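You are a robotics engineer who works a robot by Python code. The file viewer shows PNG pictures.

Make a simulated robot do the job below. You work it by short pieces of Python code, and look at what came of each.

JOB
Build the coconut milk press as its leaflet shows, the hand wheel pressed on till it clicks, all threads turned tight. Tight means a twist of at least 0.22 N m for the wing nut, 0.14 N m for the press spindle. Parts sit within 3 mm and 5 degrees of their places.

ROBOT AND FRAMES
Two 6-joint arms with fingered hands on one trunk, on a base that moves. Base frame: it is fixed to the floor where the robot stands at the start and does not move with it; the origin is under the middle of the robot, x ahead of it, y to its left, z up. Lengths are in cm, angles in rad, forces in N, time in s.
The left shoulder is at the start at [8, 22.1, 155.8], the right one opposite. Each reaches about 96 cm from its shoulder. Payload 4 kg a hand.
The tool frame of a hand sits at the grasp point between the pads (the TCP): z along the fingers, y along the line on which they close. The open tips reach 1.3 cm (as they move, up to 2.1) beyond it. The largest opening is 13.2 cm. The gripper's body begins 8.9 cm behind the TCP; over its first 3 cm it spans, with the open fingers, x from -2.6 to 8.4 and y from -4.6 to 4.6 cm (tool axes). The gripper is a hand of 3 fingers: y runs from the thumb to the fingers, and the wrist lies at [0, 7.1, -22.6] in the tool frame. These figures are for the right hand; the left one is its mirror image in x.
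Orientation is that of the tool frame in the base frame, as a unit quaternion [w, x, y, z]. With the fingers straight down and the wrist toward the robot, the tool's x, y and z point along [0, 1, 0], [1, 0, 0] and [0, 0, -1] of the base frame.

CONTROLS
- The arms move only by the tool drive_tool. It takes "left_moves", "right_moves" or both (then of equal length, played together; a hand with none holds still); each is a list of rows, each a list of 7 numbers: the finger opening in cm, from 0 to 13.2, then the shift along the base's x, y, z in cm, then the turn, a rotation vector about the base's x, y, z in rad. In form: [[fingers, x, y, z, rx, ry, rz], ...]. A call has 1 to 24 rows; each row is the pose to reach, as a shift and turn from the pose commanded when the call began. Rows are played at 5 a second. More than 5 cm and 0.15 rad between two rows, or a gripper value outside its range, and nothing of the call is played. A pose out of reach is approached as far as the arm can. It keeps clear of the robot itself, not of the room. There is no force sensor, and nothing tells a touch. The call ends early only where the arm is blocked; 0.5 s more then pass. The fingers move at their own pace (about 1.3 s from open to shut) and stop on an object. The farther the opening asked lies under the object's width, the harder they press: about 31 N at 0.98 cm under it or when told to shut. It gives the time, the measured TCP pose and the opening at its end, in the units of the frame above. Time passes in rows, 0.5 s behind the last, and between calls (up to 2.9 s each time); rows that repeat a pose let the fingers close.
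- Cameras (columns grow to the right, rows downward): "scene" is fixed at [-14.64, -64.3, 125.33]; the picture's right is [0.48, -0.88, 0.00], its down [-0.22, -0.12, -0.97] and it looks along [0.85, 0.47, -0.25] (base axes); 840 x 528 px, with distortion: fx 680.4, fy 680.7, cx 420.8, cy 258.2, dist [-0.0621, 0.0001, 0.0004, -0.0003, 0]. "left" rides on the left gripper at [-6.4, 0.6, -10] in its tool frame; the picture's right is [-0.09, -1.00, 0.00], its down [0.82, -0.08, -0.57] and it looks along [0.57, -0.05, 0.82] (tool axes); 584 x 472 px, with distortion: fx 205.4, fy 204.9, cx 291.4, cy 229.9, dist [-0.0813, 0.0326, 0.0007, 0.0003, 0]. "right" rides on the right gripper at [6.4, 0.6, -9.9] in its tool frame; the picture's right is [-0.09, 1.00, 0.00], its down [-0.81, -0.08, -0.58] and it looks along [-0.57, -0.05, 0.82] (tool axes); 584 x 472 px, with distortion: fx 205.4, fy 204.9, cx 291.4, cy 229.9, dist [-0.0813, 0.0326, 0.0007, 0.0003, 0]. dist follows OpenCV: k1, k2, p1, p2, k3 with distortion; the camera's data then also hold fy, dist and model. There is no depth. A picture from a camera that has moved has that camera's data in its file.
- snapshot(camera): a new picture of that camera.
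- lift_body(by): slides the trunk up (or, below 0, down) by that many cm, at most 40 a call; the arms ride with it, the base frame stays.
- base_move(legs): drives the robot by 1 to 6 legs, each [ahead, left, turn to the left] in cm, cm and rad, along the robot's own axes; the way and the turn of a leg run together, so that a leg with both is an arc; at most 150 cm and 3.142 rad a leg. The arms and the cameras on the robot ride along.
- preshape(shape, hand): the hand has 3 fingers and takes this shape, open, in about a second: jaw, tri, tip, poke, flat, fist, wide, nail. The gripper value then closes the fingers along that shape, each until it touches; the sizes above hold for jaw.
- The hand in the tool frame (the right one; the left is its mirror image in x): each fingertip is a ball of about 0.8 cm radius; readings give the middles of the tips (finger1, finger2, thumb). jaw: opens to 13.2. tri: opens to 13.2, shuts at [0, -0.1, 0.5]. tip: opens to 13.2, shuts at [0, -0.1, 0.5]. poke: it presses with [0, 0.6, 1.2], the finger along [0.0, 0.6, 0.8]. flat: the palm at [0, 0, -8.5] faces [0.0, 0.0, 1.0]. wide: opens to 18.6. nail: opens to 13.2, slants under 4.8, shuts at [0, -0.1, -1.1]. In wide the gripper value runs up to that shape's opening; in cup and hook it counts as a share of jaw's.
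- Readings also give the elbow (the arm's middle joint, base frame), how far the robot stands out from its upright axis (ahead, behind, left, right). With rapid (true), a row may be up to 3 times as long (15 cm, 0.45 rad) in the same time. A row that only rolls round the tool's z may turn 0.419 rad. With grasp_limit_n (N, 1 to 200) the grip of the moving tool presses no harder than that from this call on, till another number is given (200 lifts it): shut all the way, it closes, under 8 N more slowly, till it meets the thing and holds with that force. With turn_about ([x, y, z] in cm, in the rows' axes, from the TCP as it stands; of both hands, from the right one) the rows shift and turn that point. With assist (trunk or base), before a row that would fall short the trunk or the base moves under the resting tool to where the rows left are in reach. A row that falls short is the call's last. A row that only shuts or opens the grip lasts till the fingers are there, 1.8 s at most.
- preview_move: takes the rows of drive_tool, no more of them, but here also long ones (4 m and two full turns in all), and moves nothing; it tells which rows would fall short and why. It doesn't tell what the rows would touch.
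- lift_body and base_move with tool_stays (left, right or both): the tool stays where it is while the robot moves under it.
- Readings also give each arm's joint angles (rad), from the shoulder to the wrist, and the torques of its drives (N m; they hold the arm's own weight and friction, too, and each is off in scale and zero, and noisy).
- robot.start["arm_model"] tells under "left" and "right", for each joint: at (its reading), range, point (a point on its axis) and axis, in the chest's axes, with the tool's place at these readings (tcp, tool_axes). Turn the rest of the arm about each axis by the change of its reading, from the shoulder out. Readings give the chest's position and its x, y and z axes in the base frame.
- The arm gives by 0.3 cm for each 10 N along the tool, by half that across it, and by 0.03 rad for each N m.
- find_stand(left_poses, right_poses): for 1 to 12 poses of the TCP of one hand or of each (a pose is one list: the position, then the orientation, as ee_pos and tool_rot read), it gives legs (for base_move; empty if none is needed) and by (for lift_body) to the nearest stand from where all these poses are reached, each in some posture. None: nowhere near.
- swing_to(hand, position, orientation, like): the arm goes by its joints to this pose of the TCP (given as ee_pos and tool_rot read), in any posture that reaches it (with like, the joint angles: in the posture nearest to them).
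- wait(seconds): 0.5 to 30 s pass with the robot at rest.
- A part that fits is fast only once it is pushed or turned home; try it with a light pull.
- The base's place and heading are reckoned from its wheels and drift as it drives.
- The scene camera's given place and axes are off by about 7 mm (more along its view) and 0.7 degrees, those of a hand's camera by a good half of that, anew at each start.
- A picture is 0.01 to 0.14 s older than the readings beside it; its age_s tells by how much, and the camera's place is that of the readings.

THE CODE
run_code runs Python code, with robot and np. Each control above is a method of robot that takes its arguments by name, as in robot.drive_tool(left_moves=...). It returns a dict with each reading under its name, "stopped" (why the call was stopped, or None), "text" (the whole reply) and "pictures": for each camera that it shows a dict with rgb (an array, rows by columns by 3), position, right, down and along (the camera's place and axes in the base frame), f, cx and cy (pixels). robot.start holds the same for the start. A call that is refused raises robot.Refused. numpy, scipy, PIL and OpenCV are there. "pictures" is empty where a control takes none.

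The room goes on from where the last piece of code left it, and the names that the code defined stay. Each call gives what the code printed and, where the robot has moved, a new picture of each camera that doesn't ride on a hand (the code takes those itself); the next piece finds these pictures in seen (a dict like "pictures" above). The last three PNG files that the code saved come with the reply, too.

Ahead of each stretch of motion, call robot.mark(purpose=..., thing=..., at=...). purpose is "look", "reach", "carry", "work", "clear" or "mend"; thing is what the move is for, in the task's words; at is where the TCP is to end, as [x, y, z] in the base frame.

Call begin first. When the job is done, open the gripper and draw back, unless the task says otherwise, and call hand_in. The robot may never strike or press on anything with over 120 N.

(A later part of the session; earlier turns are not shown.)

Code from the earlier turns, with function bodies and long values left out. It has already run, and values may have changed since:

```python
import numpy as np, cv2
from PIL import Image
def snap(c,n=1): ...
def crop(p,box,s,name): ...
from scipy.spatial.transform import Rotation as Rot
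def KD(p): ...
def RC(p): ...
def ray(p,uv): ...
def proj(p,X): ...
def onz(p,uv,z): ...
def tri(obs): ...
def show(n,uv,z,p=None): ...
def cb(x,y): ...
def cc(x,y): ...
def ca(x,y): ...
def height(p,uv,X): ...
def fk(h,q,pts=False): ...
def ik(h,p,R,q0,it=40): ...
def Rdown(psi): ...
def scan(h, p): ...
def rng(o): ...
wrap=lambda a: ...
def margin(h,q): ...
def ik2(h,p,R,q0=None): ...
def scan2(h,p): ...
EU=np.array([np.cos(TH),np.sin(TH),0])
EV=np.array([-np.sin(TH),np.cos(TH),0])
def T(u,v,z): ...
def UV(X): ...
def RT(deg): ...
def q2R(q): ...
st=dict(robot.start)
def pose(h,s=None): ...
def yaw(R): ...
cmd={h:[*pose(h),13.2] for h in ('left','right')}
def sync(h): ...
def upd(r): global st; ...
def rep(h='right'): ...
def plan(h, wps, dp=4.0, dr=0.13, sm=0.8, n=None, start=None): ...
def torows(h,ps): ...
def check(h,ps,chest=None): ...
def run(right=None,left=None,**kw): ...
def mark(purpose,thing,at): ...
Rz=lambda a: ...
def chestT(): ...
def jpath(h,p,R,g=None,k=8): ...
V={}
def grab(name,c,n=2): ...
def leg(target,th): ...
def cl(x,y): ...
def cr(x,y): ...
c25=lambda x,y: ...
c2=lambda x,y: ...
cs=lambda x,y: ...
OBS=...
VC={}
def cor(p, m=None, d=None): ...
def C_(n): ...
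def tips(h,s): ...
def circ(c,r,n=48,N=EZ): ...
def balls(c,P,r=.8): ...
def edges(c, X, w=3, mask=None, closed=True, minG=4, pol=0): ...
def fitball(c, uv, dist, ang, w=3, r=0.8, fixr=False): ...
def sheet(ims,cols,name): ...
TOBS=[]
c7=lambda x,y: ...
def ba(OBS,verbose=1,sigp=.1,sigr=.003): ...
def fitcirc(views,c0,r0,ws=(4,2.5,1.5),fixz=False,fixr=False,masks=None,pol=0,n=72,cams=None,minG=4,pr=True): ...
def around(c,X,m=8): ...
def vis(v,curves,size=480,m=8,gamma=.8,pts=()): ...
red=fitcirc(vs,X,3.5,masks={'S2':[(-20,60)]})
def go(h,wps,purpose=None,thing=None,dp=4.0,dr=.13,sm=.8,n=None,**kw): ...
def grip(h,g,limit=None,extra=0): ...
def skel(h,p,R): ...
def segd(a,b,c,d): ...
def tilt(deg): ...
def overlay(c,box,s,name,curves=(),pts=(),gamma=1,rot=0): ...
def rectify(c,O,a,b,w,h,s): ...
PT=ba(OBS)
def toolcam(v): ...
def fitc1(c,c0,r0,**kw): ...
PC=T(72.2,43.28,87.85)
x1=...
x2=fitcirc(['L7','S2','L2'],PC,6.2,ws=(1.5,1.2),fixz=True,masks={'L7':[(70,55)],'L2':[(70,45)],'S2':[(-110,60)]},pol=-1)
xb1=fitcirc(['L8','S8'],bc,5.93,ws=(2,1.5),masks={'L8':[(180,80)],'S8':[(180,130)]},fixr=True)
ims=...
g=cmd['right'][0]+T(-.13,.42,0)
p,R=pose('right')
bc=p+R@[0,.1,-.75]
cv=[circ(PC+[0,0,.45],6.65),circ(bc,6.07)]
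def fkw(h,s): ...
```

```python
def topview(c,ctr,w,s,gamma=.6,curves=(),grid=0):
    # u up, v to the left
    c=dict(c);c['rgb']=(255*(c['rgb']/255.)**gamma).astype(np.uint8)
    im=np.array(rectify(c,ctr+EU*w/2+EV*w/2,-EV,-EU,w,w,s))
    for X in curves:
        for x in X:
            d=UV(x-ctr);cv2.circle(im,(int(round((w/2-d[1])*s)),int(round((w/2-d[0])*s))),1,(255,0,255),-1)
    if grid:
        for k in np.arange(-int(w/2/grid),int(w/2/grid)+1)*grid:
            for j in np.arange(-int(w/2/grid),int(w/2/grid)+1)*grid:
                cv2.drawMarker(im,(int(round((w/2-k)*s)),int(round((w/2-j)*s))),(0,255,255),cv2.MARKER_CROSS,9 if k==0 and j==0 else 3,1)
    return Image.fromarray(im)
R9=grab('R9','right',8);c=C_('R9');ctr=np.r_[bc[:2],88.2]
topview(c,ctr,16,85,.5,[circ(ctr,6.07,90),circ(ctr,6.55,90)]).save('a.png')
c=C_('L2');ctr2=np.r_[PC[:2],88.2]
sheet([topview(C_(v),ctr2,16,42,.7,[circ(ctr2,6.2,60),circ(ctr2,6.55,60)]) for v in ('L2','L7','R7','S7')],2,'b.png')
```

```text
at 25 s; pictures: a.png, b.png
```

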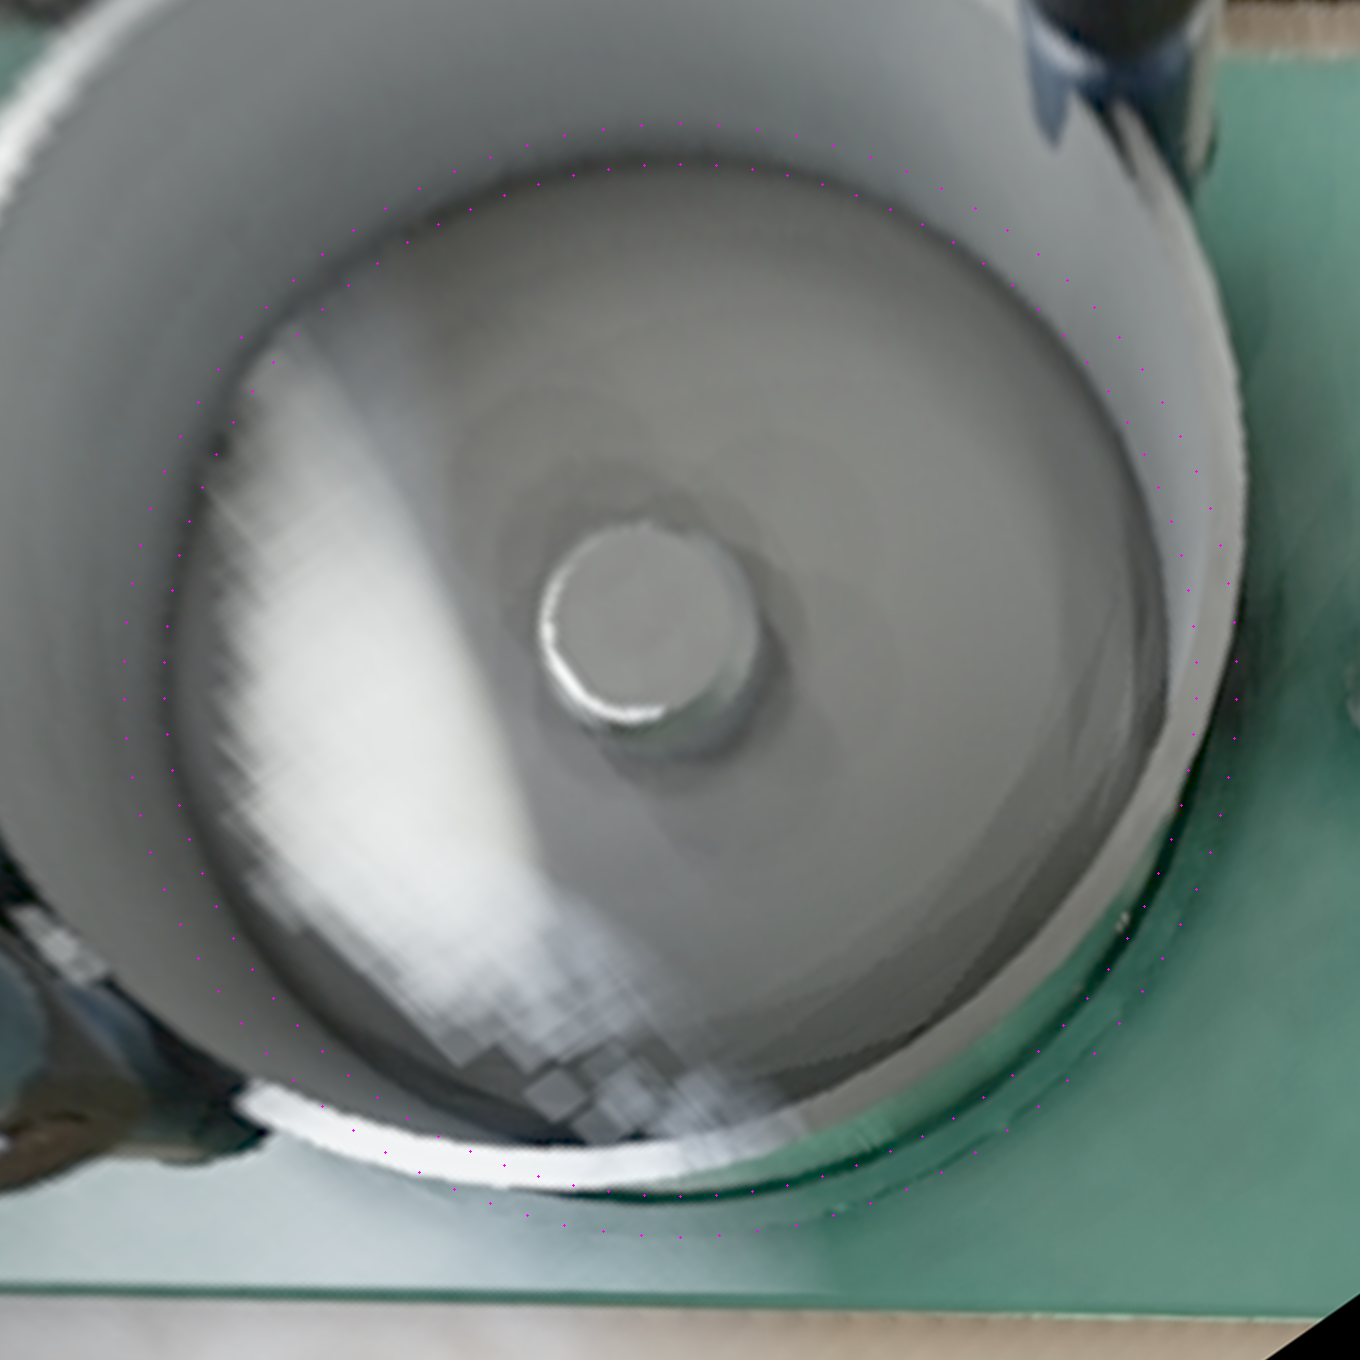

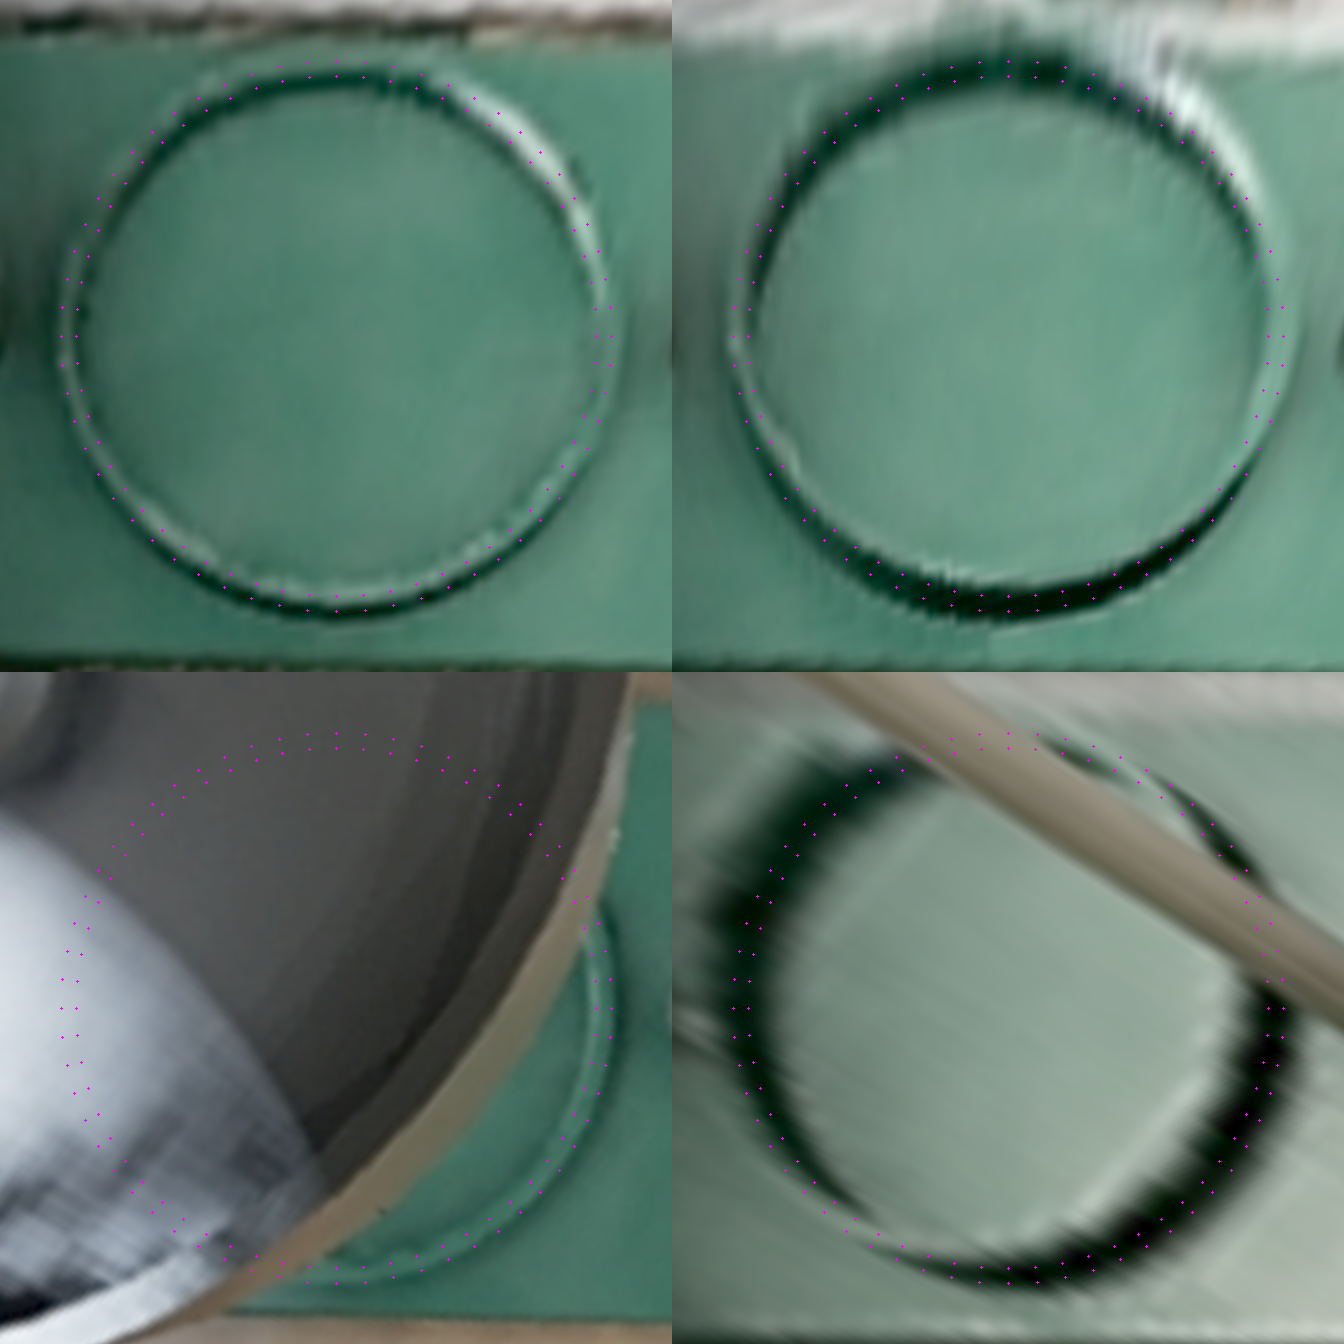

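```python
PC=T(72.22,43.35,88.05)
p0=cmd['right'][0].copy()
mark('clear','bowl',p0+[0,0,19])
ps=[(p0,cmd['right'][1],13.2)]
run(right=ps)
ps=plan('right',[(p0+[0,0,3],None,13.2,2),(p0+[0,0,10],None,13.2),(p0+[0,0,19.5],RT(146),9),(T(74,27,110),RT(144),6),(T(85,8,104),RT(134),4.5),(T(86.9,6.7,99),RT(132),4.2),(T(86.9,6.7,93),RT(132),4.2,2.5)])
m,q=check('right',ps);print(len(ps),m)
assert m.min()>.02
k=6
run(right=ps[:k]) if False else None
mark('reach','red sieve',ps[-1][0])
run(right=ps);rep()
grab('R10','right',4);grab('L10','left');grab('S10','scene')
c=C_('R10');overlay(c,(0,0,584,472),2.5,'a.png',[circ(red[:3],3.85)]+balls(c,tips('right',st)),[PT[k] for k in PT],gamma=.8)
```

```text
21 [0.39 0.34 0.26 0.19 0.15 0.14 0.12 0.11 0.1  0.1  0.12 0.16 0.21 0.26 0.31 0.37 0.44 0.52 0.58 0.63 0.65]
right t 30.4 uvz [86.98  6.44 93.01] yaw 132.0 err [ 0.08 -0.26  0.01] roterr(deg) [0.1  0.06 0.01] open 4.14 q [-0.2   0.46  0.    1.28 -0.59 -1.37 -2.1 ]
at 30 s; pictures: scene, a.png
```

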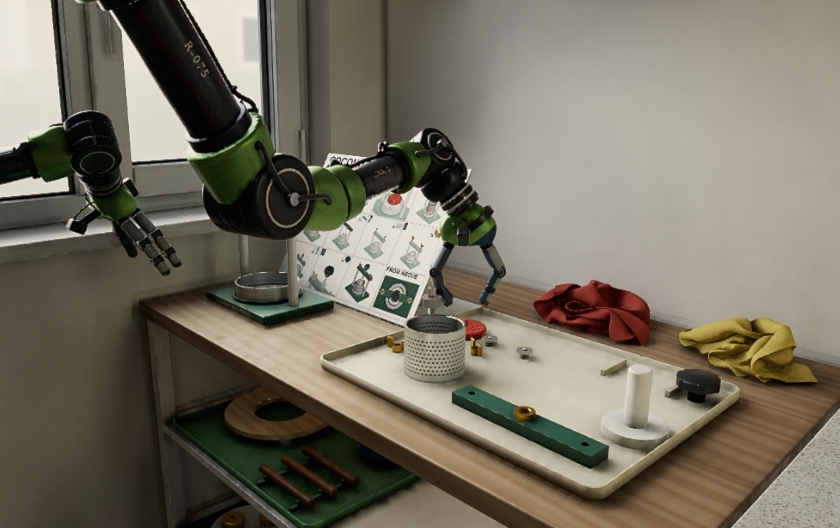

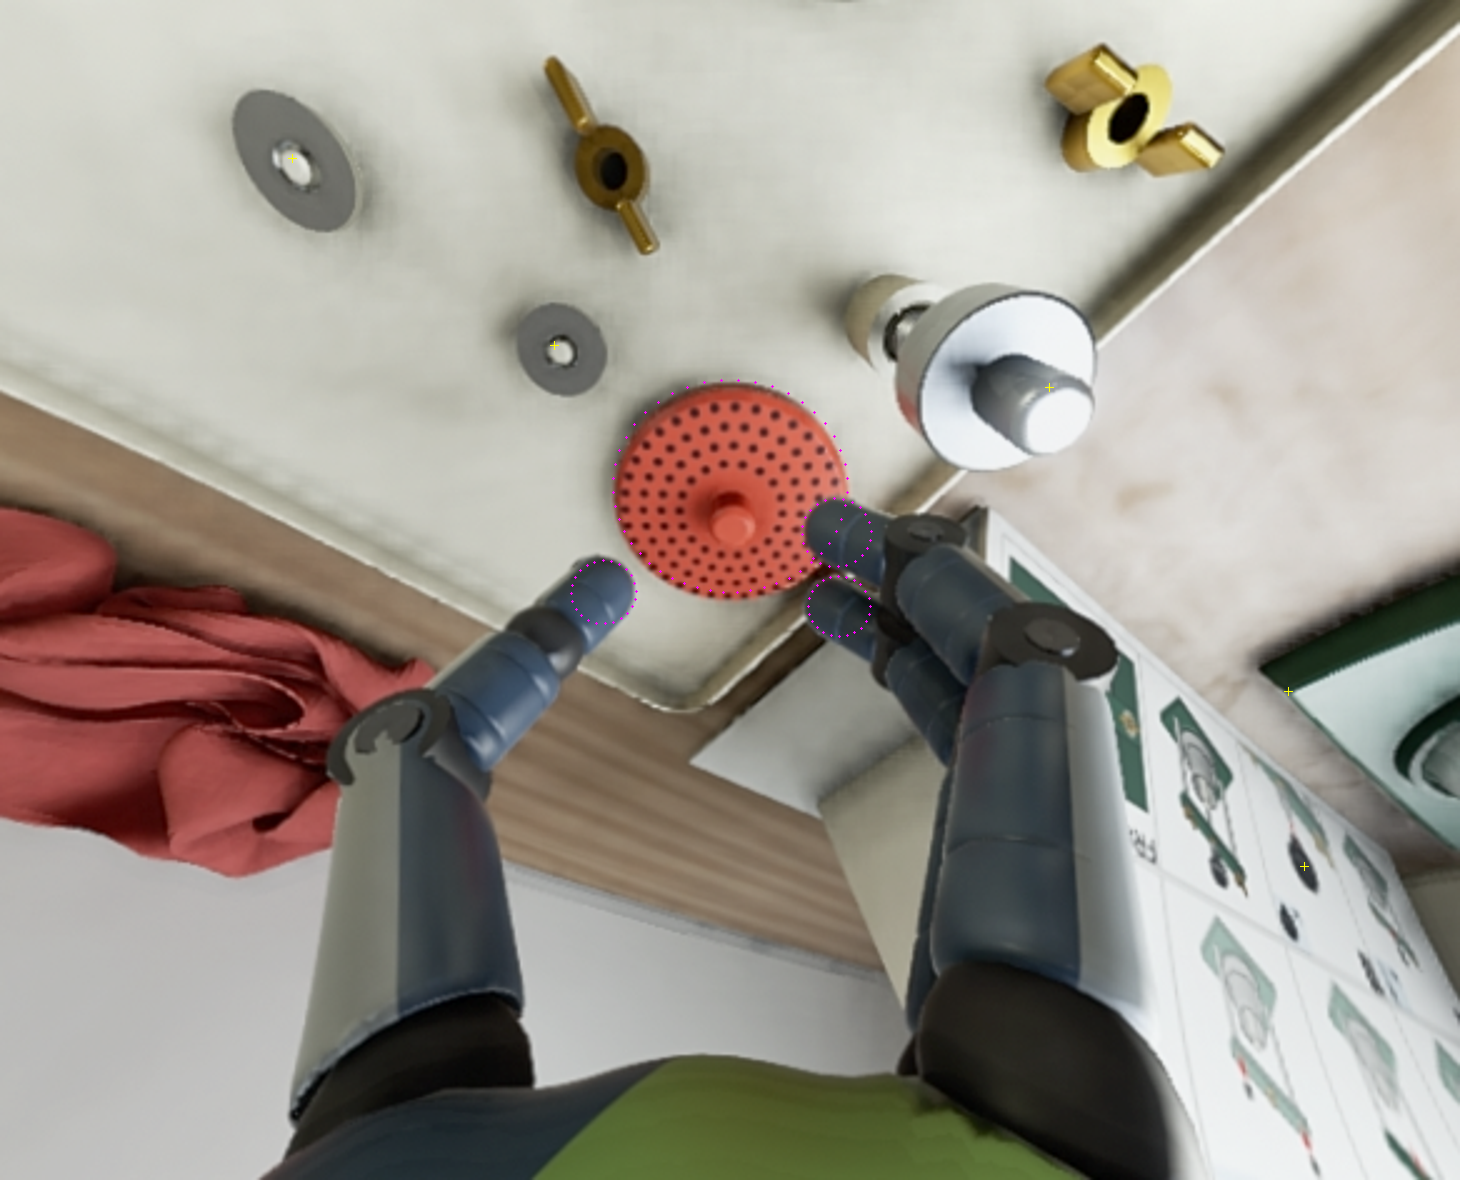

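```python
OBS['washer2']['R10']=c25(295,161);OBS['washer1']['R10']=c25(561,350);OBS['spindle']['R10']=c25(1059,419);OBS['leaf_wheel']['R10']=c25(1303,864);OBS['pl_fr']['R10']=c25(1279,690)
OBS['knob']={'R10':c25(733,526),'R3':c25(935,664),'R2':cr(1100,1085)}
OBS['nut2']={'R10':c25(612,168),'R3':c25(875,566),'R2':cr(982,897),'S2':(380+852/9-.5,275+650/9-.5)}
OBS['nut1']={'R10':c25(1129,116),'R2':cr(1296,790),'S2':(380+157/9-.5,275+630/9-.5)}
OBS['nut2a']={'R10':c25(551,62),'S2':(380+905/9-.5,275+640/9-.5)}
TOBS+=[('R10','right',np.array(V['R10']['st']['right_fingertips'][i]),fitball(C_('R10'),uv,12.5,ang,fixr=True,w=2)[0][:2],1.0) for i,uv,ang in [(0,(335,213),(180,90)),(1,(335,243),(160,70)),(2,(240,236),(-30,80))]]
PT=ba(OBS)
red=fitcirc(['R10','R3','R2'],T(87,6.7,87.5),3.8,ws=(3,1.5),masks={'R10':[(140,80)],'R3':[(70,70)],'R2':[(70,70)]})
c=C_('R10');k=PT['knob']
sheet([vis('R10',[circ(red[:3],red[3]),circ(k,.7,24),circ(np.r_[k[:2],red[2]],.7,24)],700),vis('R3',[circ(red[:3],red[3]),circ(k,.7,24),circ(np.r_[k[:2],red[2]],.7,24)],700),topview(c,PT['nut2'],5,140,.8,grid=.5),topview(c,PT['washer1'],5,140,.8,grid=.5)],2,'a.png')
```

```text
right [ 0.19 -0.7  -0.67] [-0.03 -0.   -0.06]
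left [-0.02  0.03 -0.01] [-0.05  0.03  0.2 ]
scene [ 0.03 -0.38  0.39] [ 0.79  1.16 -0.4 ]
L2 [-0.01  0.01  0.03] [ 0.05 -0.02  0.03]
L3 [ 0.04 -0.01 -0.01] [-0.07  0.01  0.05]
L7 [0.01 0.03 0.07] [-0.03 -0.03  0.03]
R10 [-0.09 -0.13  0.05] [ 0.14 -0.01 -0.03]
R2 [-0.01  0.07  0.05] [ 0.03  0.12 -0.07]
R3 [ 0.08  0.01 -0.07] [ 0.18  0.11 -0.04]
R4 [ 0.   -0.04 -0.02] [-0.   -0.16  0.04]
R7 [-0.04  0.04 -0.1 ] [-0.12  0.02  0.2 ]
tips [ 0.52 -1.34 -1.44  1.36 -2.22  0.93 -0.48 -1.16  0.87 -0.49 -0.68  1.35 -0.7   0.01  0.36 -0.37  1.03  0.54 -2.9   0.71 -0.88 -0.28 -0.29  0.35
 -0.24 -0.39]
h1 [ 68.04 -12.01  87.98] {'R2': (0.2, 0.1), 'R3': (-0.0, 0.4), 'S2': (-0.0, 0.0), 'R4': (-0.0, -0.2)}
h2 [ 67.21 -29.66  88.03] {'R2': (0.1, 0.0), 'R3': (-0.0, -0.0), 'S2': (0.0, 0.0)}
boss [ 67.64 -20.83  88.83] {'R2': (-0.2, 0.2), 'R3': (0.0, -0.1), 'S2': (-0.1, 0.0)}
bc1 [ 65.47 -31.49  87.96] {'R2': (0.1, -0.5), 'R3': (0.3, 0.0), 'S2': (0.4, -0.1)}
bc2 [ 68.79 -31.68  87.89] {'R2': (-0.2, 0.3), 'R3': (0.4, -0.3), 'S2': (0.3, -0.1)}
bc3 [ 66.47 -10.    87.97] {'R2': (0.1, -0.4), 'R3': (0.2, -0.6), 'S2': (-0.1, -0.9), 'R4': (-0.3, 0.1)}
bc4 [ 69.81 -10.12  87.94] {'R2': (0.2, 0.3), 'R3': (-0.5, 0.0), 'S2': (-0.2, 0.1), 'R4': (0.1, 0.0)}
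plunger [ 75.98 -30.95  94.84] {'R2': (-0.2, 0.3), 'R3': (-0.1, -0.0), 'S2': (-0.3, 0.2)}
washer2 [85.8  -7.04 87.82] {'R2': (-0.2, -0.4), 'R3': (-0.1, -0.3), 'S2': (-0.1, 0.1), 'R4': (0.1, 0.2), 'R10': (-0.1, 0.1)}
washer1 [85.98 -0.04 87.7 ] {'R2': (0.1, -0.2), 'R3': (0.2, 0.1), 'S2': (-0.3, 0.2), 'R10': (-0.2, 0.1)}
bowlboss [ 79.91 -18.13  87.5 ] {'R2': (-0.1, -0.2), 'R3': (0.1, 0.4), 'S2': (0.1, 0.0), 'R4': (0.1, -0.1)}
spindle [79.78  7.17 95.82] {'R2': (2.1, 2.5), 'S2': (-0.0, 0.7), 'L3': (0.0, 0.2), 'R4': (0.0, 0.1), 'L7': (0.1, 0.3), 'R10': (-0.1, -0.2)}
studR [ 72.04  34.7  105.92] {'L2': (0.1, -0.3), 'S2': (0.1, -0.3), 'R7': (-0.0, 0.0)}
studL [ 72.3   52.3  105.96] {'L2': (0.0, -0.0), 'S2': (0.0, -0.0)}
pl_nl [65.02 54.33 87.69] {'L2': (0.2, 0.3), 'L3': (-0.3, -0.6), 'S2': (0.1, -0.7), 'L7': (0.1, -0.1)}
pl_nr [64.78 32.7  87.83] {'L2': (-0.4, 0.3), 'S2': (0.1, 0.2), 'R7': (0.3, 0.1)}
pl_fr [79.53 32.49 87.77] {'R2': (-0.9, 0.1), 'R3': (-0.9, -0.1), 'S2': (-0.3, 0.1), 'R7': (0.1, 0.1), 'R10': (0.5, 0.2)}
leaf_red [ 92.94  30.45 105.87] {'L2': (0.0, 0.2), 'S2': (-0.0, -0.2), 'R3': (-0.0, -0.2)}
leaf_wheel [84.55 40.54 91.21] {'L2': (-0.2, -0.7), 'L3': (0.3, 0.1), 'S2': (-0.2, -0.1), 'R3': (0.3, -0.0), 'L7': (-0.2, 0.5), 'R10': (-0.3, 0.0)}
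leaf_tl [ 96.99  56.53 112.66] {'L2': (0.1, 0.3), 'S2': (-0.1, 0.1), 'R2': (-0.0, 0.0), 'R7': (0.1, 0.1), 'L7': (-0.4, -0.3)}
tab_nl [55.15 63.31 85.69] {'L2': (0.2, -0.1), 'L3': (0.1, 0.3), 'S2': (0.2, 0.0), 'R7': (-0.4, -0.9), 'L7': (0.2, -0.0)}
knob [87.29  7.   88.57] {'R10': (-0.1, 0.1), 'R3': (0.2, -0.1), 'R2': (-0.1, -0.0)}
nut2 [81.48 -0.98 87.56] {'R10': (0.0, -0.1), 'R3': (0.9, 0.8), 'R2': (0.5, -0.1), 'S2': (1.3, 0.7)}
nut1 [73.48  8.16 87.54] {'R10': (0.1, 0.1), 'R2': (-0.2, -0.6), 'S2': (0.3, -0.0)}
nut2a [80.65 -2.66 88.56] {'R10': (0.1, -0.0), 'S2': (0.4, -0.1)}
 circle uvz [87.04  6.79 87.87] r 3.88 med 0.20 [31, 25, 25]
at 30 s; pictures: a.png
```

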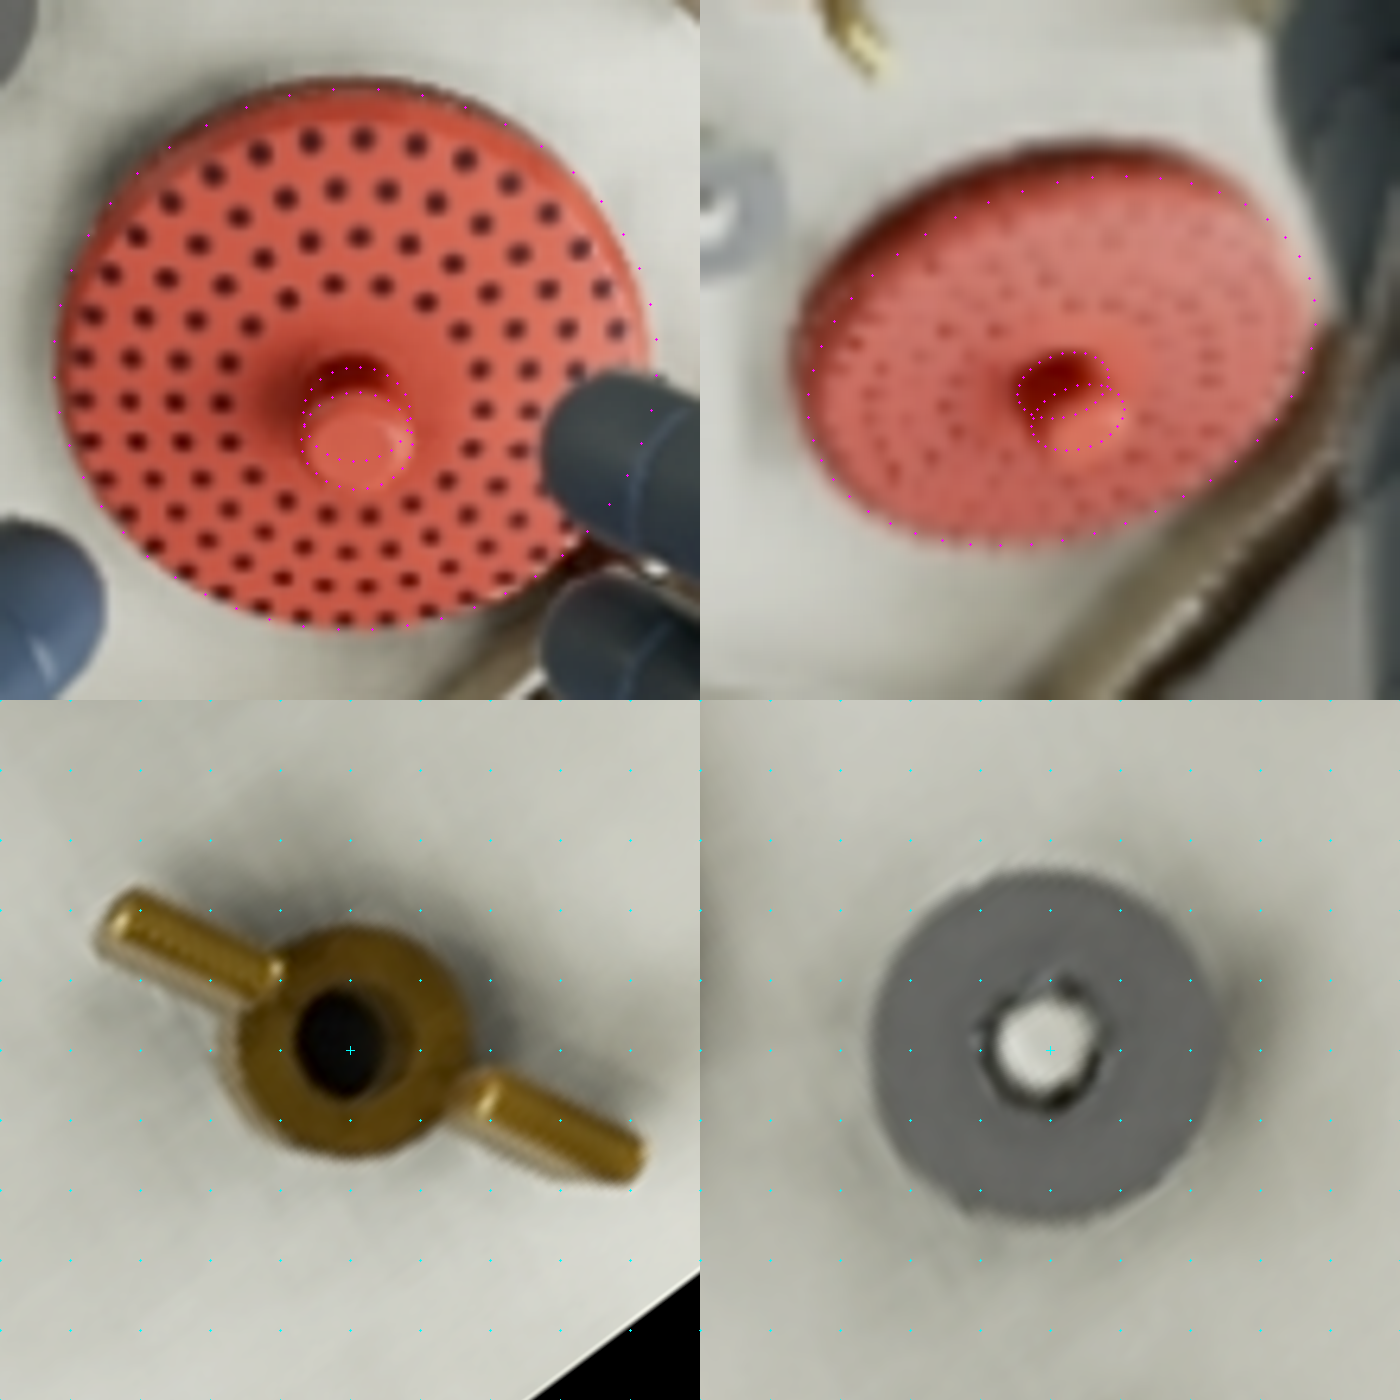

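```python
c=cor(V['R10'])  # in the frame of this reading
b=around(C_('R10'),[circ(red[:3],red[3]),circ(k,.7,24)],8);s=700/(b[2]-b[0])
px=lambda x,y:np.array([b[0]+x/s-.5,b[1]+y/s-.5])
ring1=np.array([px(*t) for t in [(335,285),(382,287),(426,302),(460,331),(479,369),(483,409),(471,448),(446,481),(410,505),(369,516),(327,514),(286,500),(253,474),(228,441),(222,402),(229,362),(251,325),(289,298)]])
for z in (87.3,87.5,87.7):
    X=onz(c,ring1,z);print(z,UV(X.mean(0)),np.linalg.norm(X-X.mean(0),axis=1).mean(),UV(onz(c,px(357,443),z+1.25)))
X=onz(c,ring1,87.5).mean(0);print(st['right_fingertips'])
p,R=pose('right');d=X-(p+R@[0,.3,0]);print('shift',UV(d))
g=cmd['right'][0]+d;g[2]=88.9
go('right',[(np.r_[g[:2],91],None,3.6,1.5),(g,None,3.2,1.2)],'reach','red sieve',sm=.5)
grab('R11','right',2);c=cor(V['R11']);print(st['right_fingertips'],st['right_joint torques'])
overlay(c,(170,120,410,320),5,'a.png',[circ(X,1.7),circ(X+[0,0,1.25],.7)]+balls(c,tips('right',st)),gamma=.8)
```

```text
87.3 [87.48  7.15 87.3 ] 1.7620075416854757 [87.34  7.11 88.55]
87.5 [87.39  7.09 87.5 ] 1.7394110435628358 [87.24  7.04 88.75]
87.7 [87.31  7.02 87.7 ] 1.7168145454401982 [87.15  6.97 88.95]
[[1.15, 2.83, 0.49], [-1.2, 2.98, 0.65], [0.0, -2.98, 0.41]]
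shift [ 0.62  0.42 -5.51]
right t 31.9 uvz [87.51  6.94 89.07] yaw 132.0 err [-0.01 -0.18  0.17] roterr(deg) [ 0.16 -0.04  0.01] open 3.16 q [-0.2   0.48  0.    1.13 -0.62 -1.26 -2.02]
[[1.21, 2.32, 0.51], [-1.19, 2.41, 0.46], [-0.02, -2.4, 0.43]] [1.59, 16.69, 0.46, 7.34, -0.24, 0.14, -0.01]
at 32 s; pictures: scene, a.png
```

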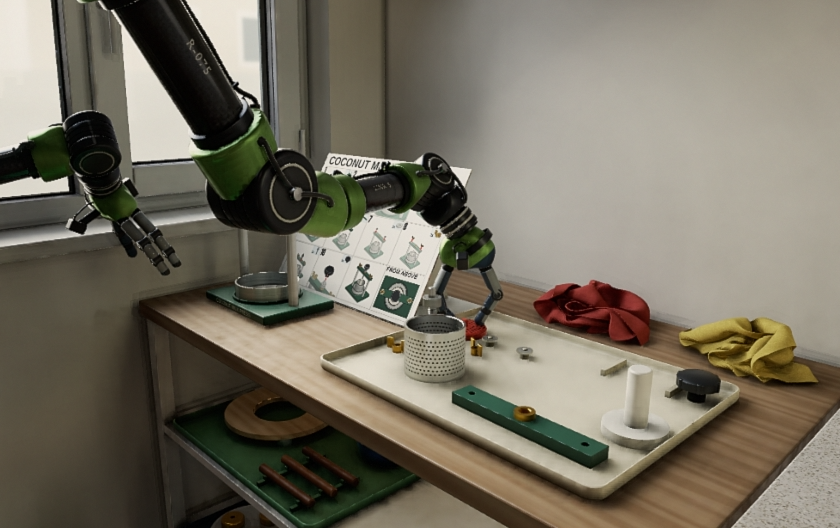

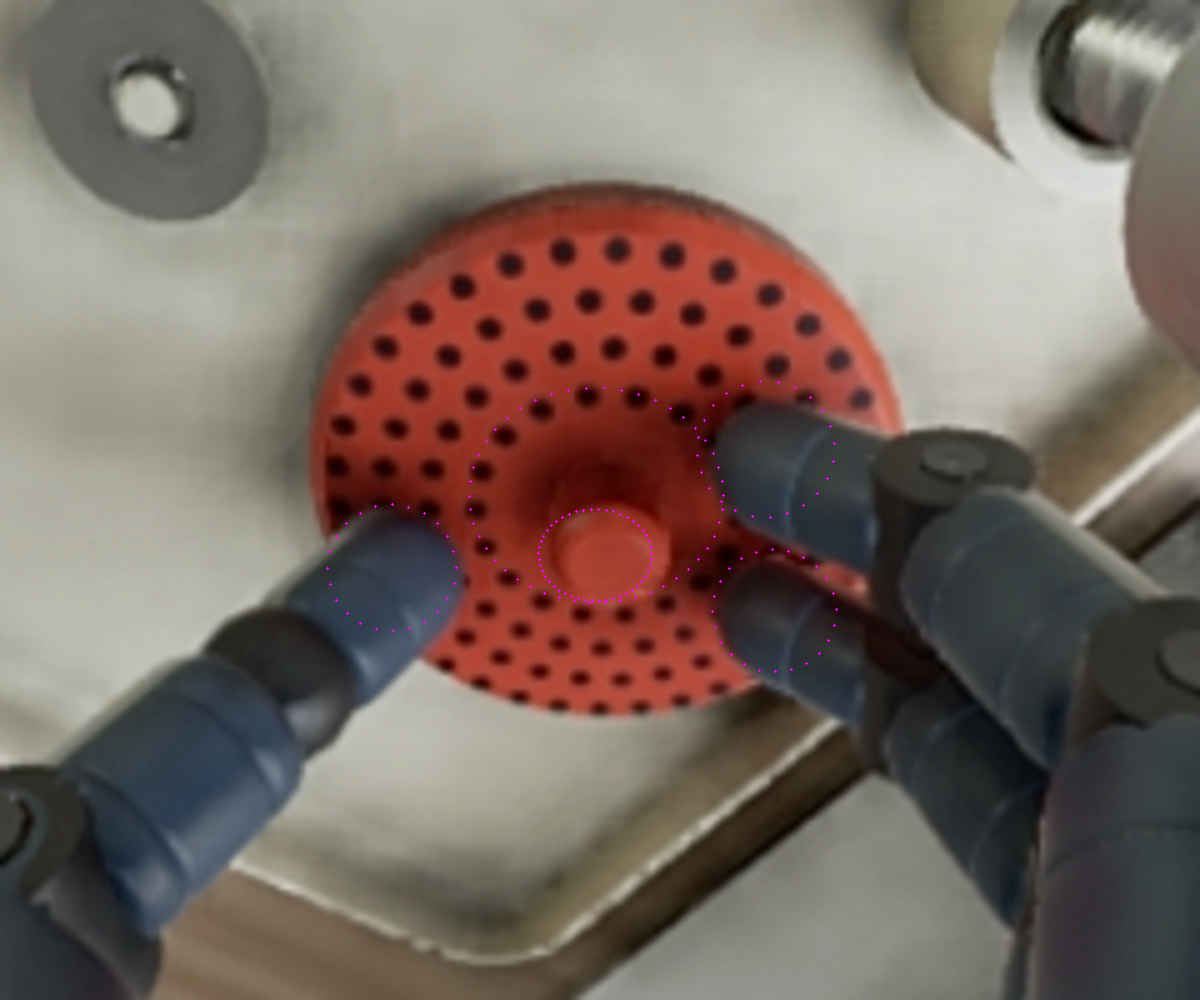

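```python
p5=lambda x,y:(170+x/5-.5,120+y/5-.5)
A11=[(587,396),(637,398),(682,413),(541,410),(504,436),(481,470),(475,509),(485,547),(508,578),(543,601),(582,613),(625,614),(666,604),(700,583)]
A10=[(335,285),(382,287),(426,302),(289,298),(251,325),(229,362),(222,402),(228,441),(253,474),(286,500),(327,514),(369,516),(410,505),(446,481)]
for z in (87.2,87.5,87.8):
    a=onz(cor(V['R11']),np.array([p5(*t) for t in A11]),z);b_=onz(cor(V['R10']),np.array([px(*t) for t in A10]),z)
    print(z,np.linalg.norm(a-a.mean(0)),np.linalg.norm(b_-b_.mean(0)),UV(a.mean(0)-b_.mean(0)))
R=cmd['right'][1];g=cmd['right'][0]+R@[0,.18,.2]
mark('reach','red sieve',g)
run(right=[(g,R,2.6),(g,R,2.6),(g,R,0)],grasp_limit_n=10);rep();print(st['right_fingertips'],st['right_joint torques'])
grab('R12','right',2);c=cor(V['R12'])
overlay(c,(170,120,410,320),5,'a.png',balls(c,tips('right',st)),gamma=.8)
```

```text
87.2 6.561315623075536 6.402349959467389 [0.08 0.22 0.  ]
87.5 6.396110824465112 6.279976235549194 [0.05 0.21 0.  ]
87.8 6.230906025854715 6.157602511631017 [0.02 0.19 0.  ]
right t 33.4 uvz [87.49  7.23 89.  ] yaw 132.0 err [ 0.09 -0.03  0.3 ] roterr(deg) [ 0.16 -0.04  0.01] open 1.52 q [-0.21  0.48  0.    1.12 -0.62 -1.26 -2.01]
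[[1.21, 1.28, 0.51], [-1.2, 1.08, 0.56], [-0.02, -1.96, 0.43]] [1.82, 15.24, 0.2, 6.15, -0.34, 0.07, -0.02]
at 33 s; pictures: scene, a.png
```

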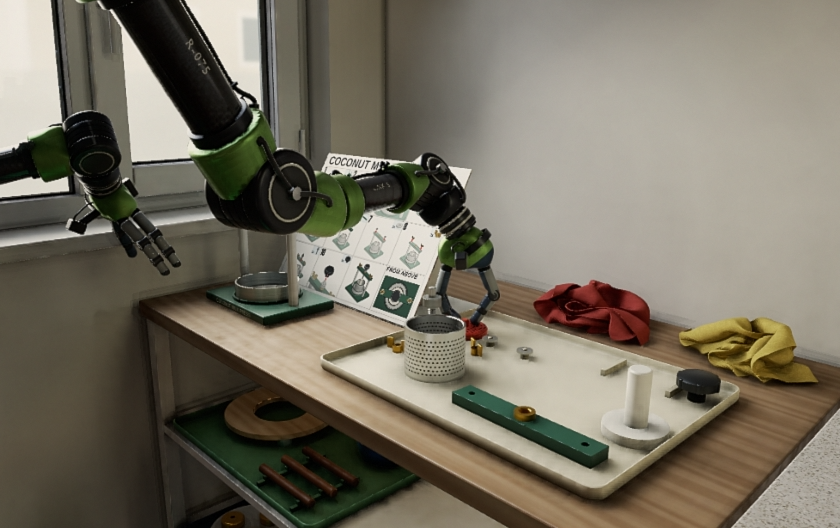

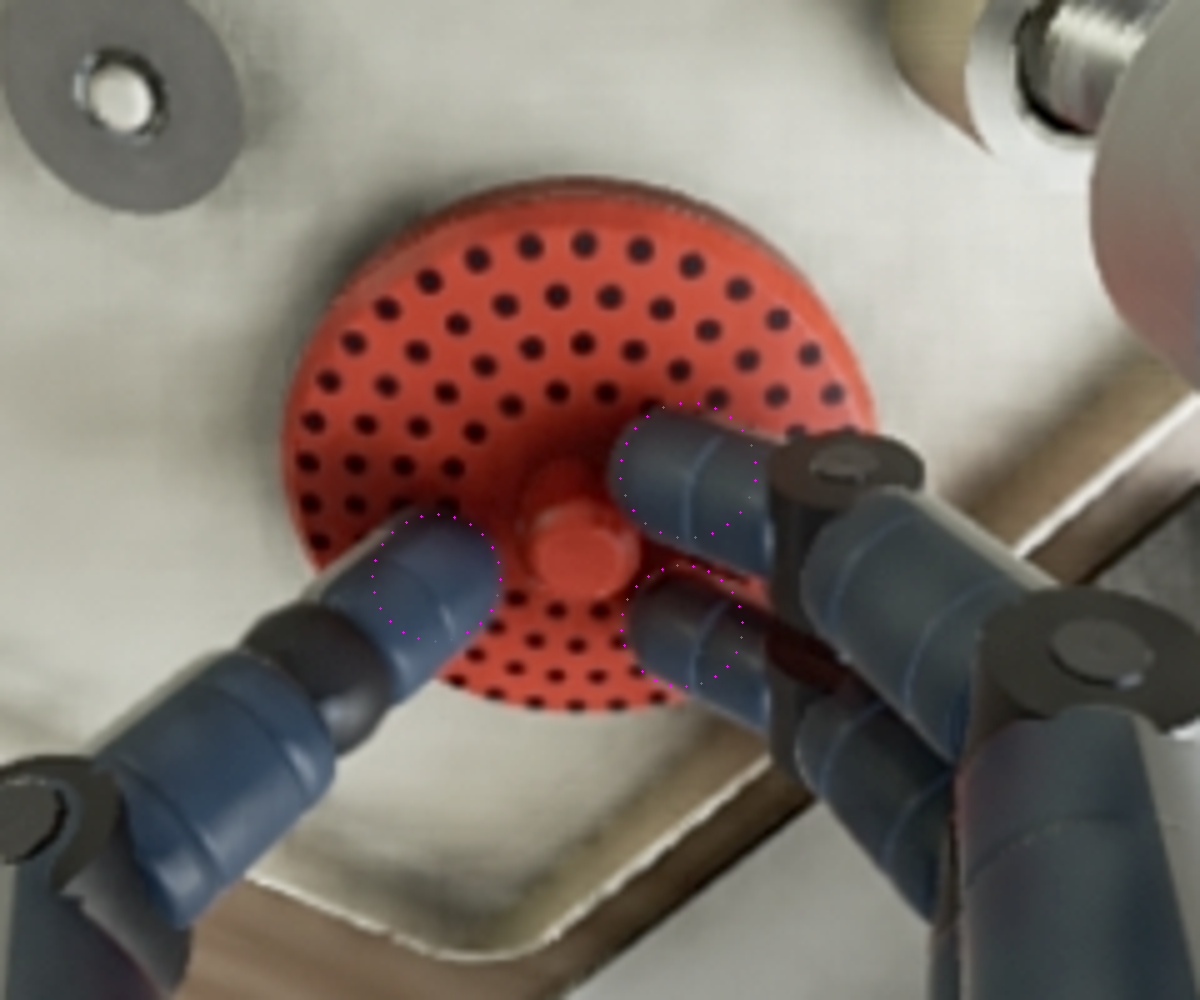

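```python
g=cmd['right'][0]+[0,0,.42]
mark('reach','red sieve',g)
run(right=[(g,R,0),(g,R,0)]);rep();print(st['right_fingertips'],st['right_joint torques'])
grab('R13','right',2);c=cor(V['R13'])
overlay(c,(170,120,410,320),5,'a.png',balls(c,tips('right',st)),gamma=.8)
```

```text
right t 34.5 uvz [87.43  7.14 89.  ] yaw 132.0 err [ 0.04 -0.12 -0.12] roterr(deg) [0.1  0.06 0.01] open 1.05 q [-0.21  0.47  0.    1.13 -0.62 -1.27 -2.02]
[[1.19, 0.78, 0.34], [-1.18, 0.33, 0.29], [0.03, -1.49, 0.16]] [1.57, 19.66, 0.47, 8.93, -0.56, 0.22, -0.06]
at 34 s; pictures: scene, a.png
```

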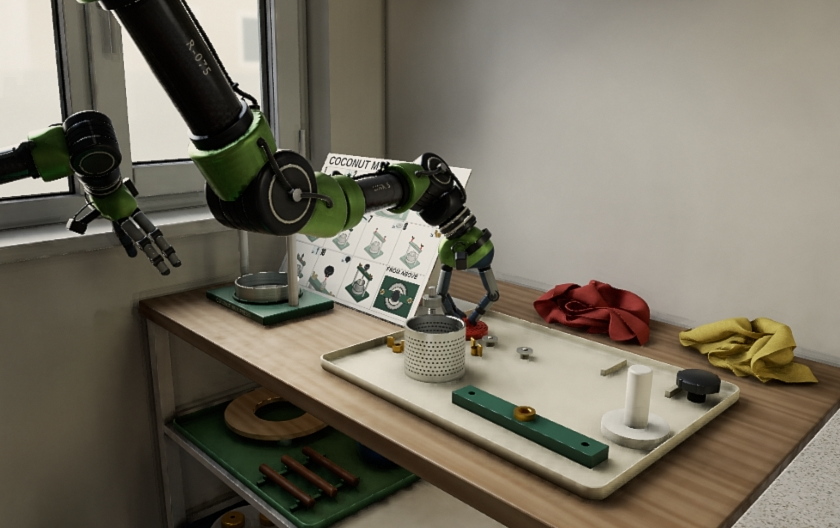

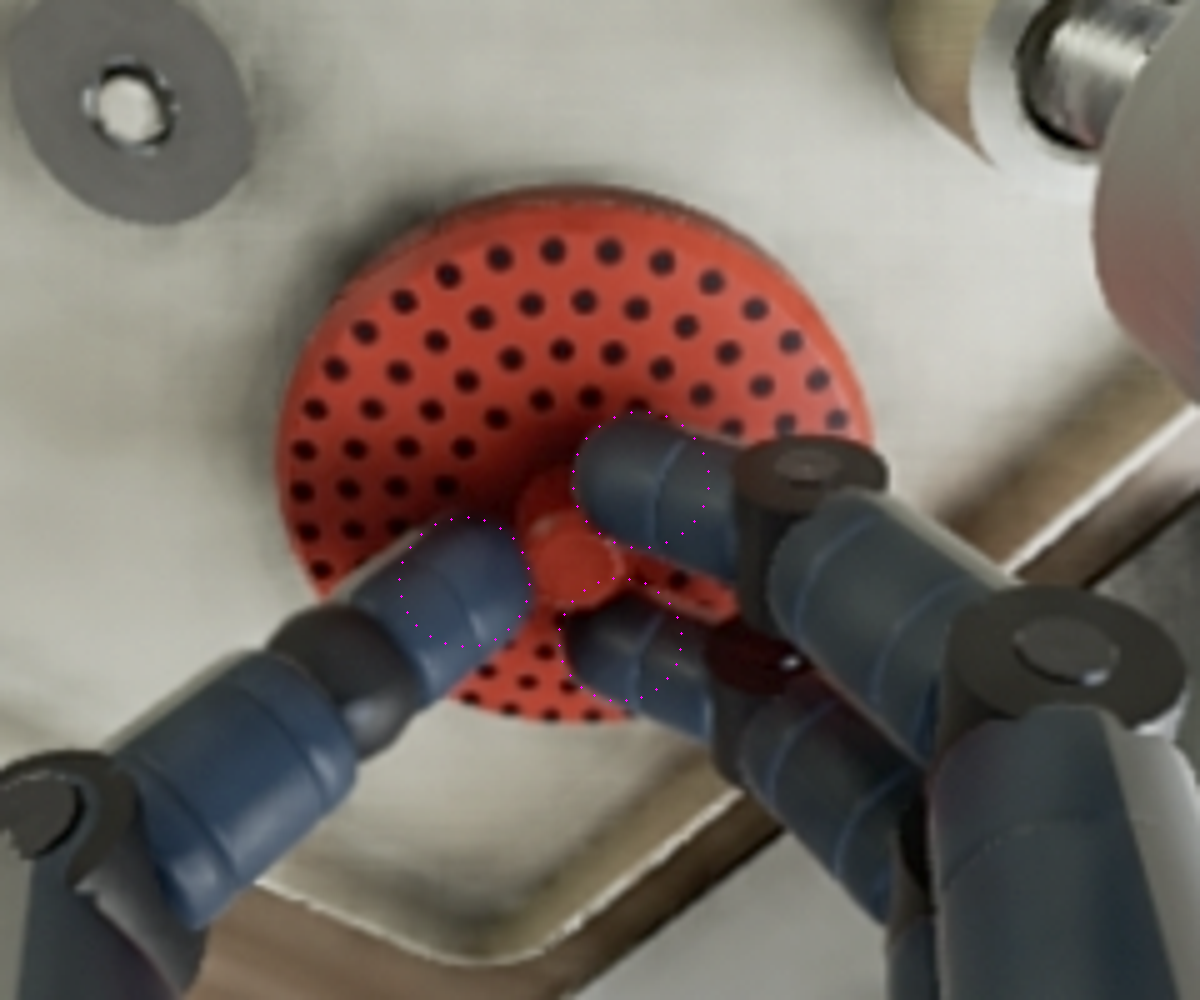

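```python
g=cmd['right'][0].copy()
go('right',[(g+[0,0,1.5],None,None,.8),(g+[0,0,10.5],None,None,2.5)],'carry','red sieve',sm=.6);print(st['right_fingertips'],st['right_joint torques'])
grab('R14','right',3);c=cor(V['R14']);grab('S14','scene')
overlay(c,(170,120,410,320),5,'a.png',balls(c,tips('right',st)),gamma=.8)
```

```text
right t 36.5 uvz [87.38  7.01 99.69] yaw 132.0 err [-0.02 -0.24  0.07] roterr(deg) [ 0.16 -0.04  0.01] open 1.04 q [-0.2   0.5   0.    1.41 -0.59 -1.51 -2.19]
[[1.19, 0.78, 0.34], [-1.18, 0.33, 0.29], [0.03, -1.49, 0.16]] [0.92, 19.33, 0.19, 8.42, -0.53, 0.06, -0.11]
at 37 s; pictures: scene, a.png
```

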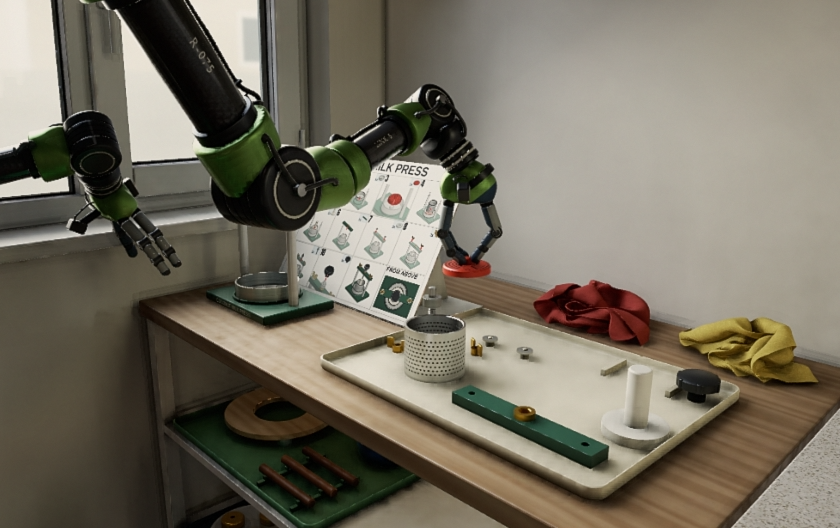

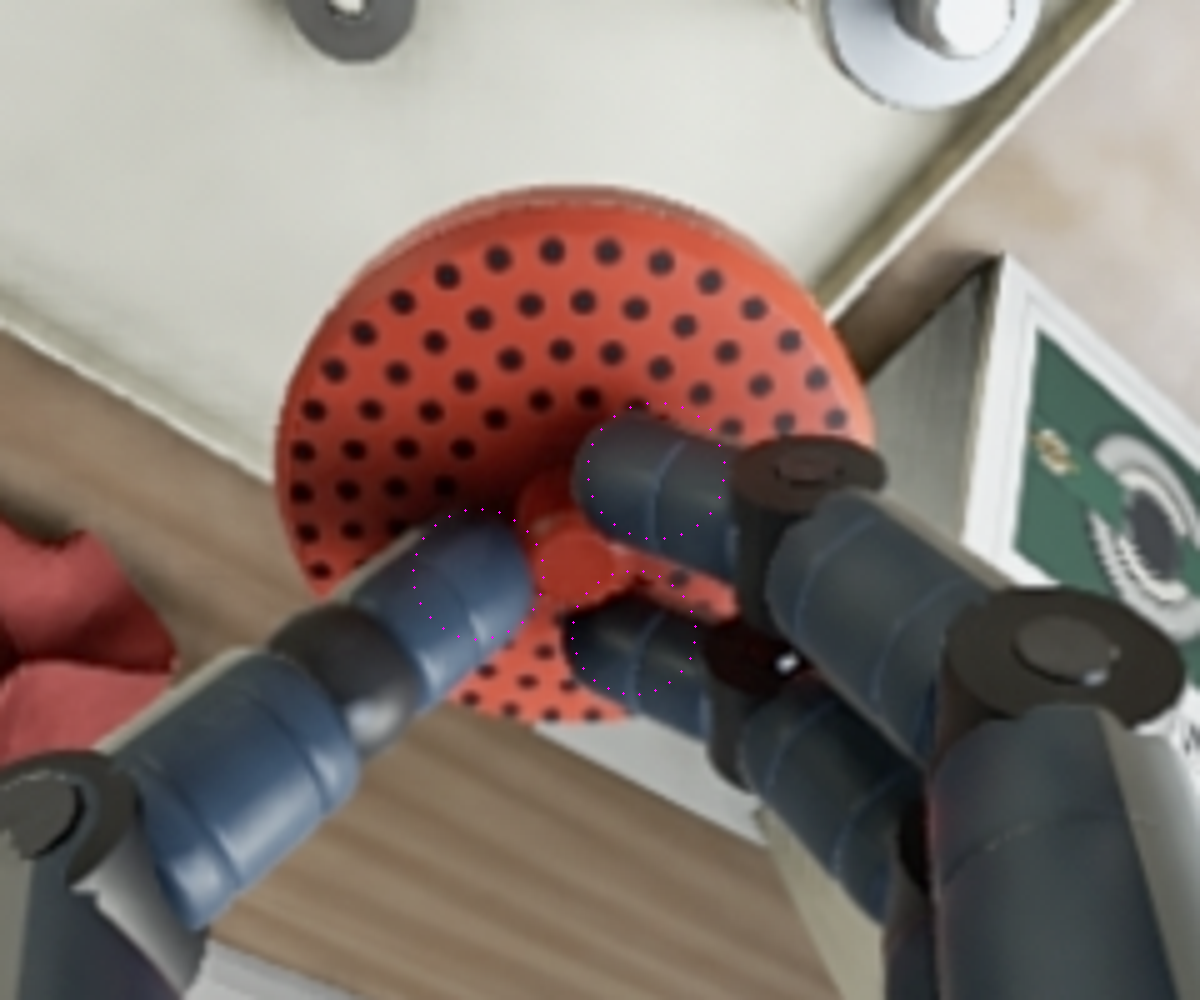

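```python
r=robot.snapshot(camera='right');print(r.keys());print(r['text'][:900])
for v in V:
    if V[v].get('cam')=='right':
        p,R=V[v]['tool'];print(v,R.T@(V[v]['position']-p),np.degrees(Rot.from_matrix(R.T@RC(V[v])).as_rotvec()),V[v]['age_s'])
```

```text
dict_keys(['stopped', 'text', 'taken', 'pictures'])
taken
R0 [ 6.51  0.53 -9.76] [-26.5  -29.12  91.92] 0.027
R1 [ 6.52  0.58 -9.96] [-26.68 -29.23  92.12] 0.041
R2 [ 6.51  0.74 -9.67] [-26.79 -29.23  92.05] 0.016
R3 [ 6.46  0.53 -9.92] [-26.61 -29.15  92.06] 0.037
R4 [ 6.43  0.56 -9.77] [-26.43 -28.99  91.98] 0.039
R5 [ 6.5   0.61 -9.87] [-26.49 -29.05  91.94] 0.045
R6 [ 6.41  0.72 -9.92] [-26.46 -29.09  91.94] 0.043
R7 [ 6.51  0.55 -9.88] [-26.4  -29.17  92.02] 0.031
R8 [ 6.49  0.73 -9.82] [-26.75 -29.04  92.12] 0.038
R9 [ 6.27  0.74 -9.88] [-26.58 -29.15  92.1 ] 0.025
R10 [ 6.48  0.66 -9.74] [-26.44 -29.17  92.09] 0.024
R11 [ 6.36  0.77 -9.91] [-26.47 -29.05  92.13] 0.045
R12 [ 6.53  0.68 -9.82] [-26.46 -29.22  92.12] 0.016
R13 [ 6.5   0.71 -9.87] [-26.48 -29.02  92.08] 0.019
R14 [ 6.39  0.54 -9.87] [-26.42 -29.06  92.1 ] 0.042
at 37 s; pictures: none, as the robot has not moved
```

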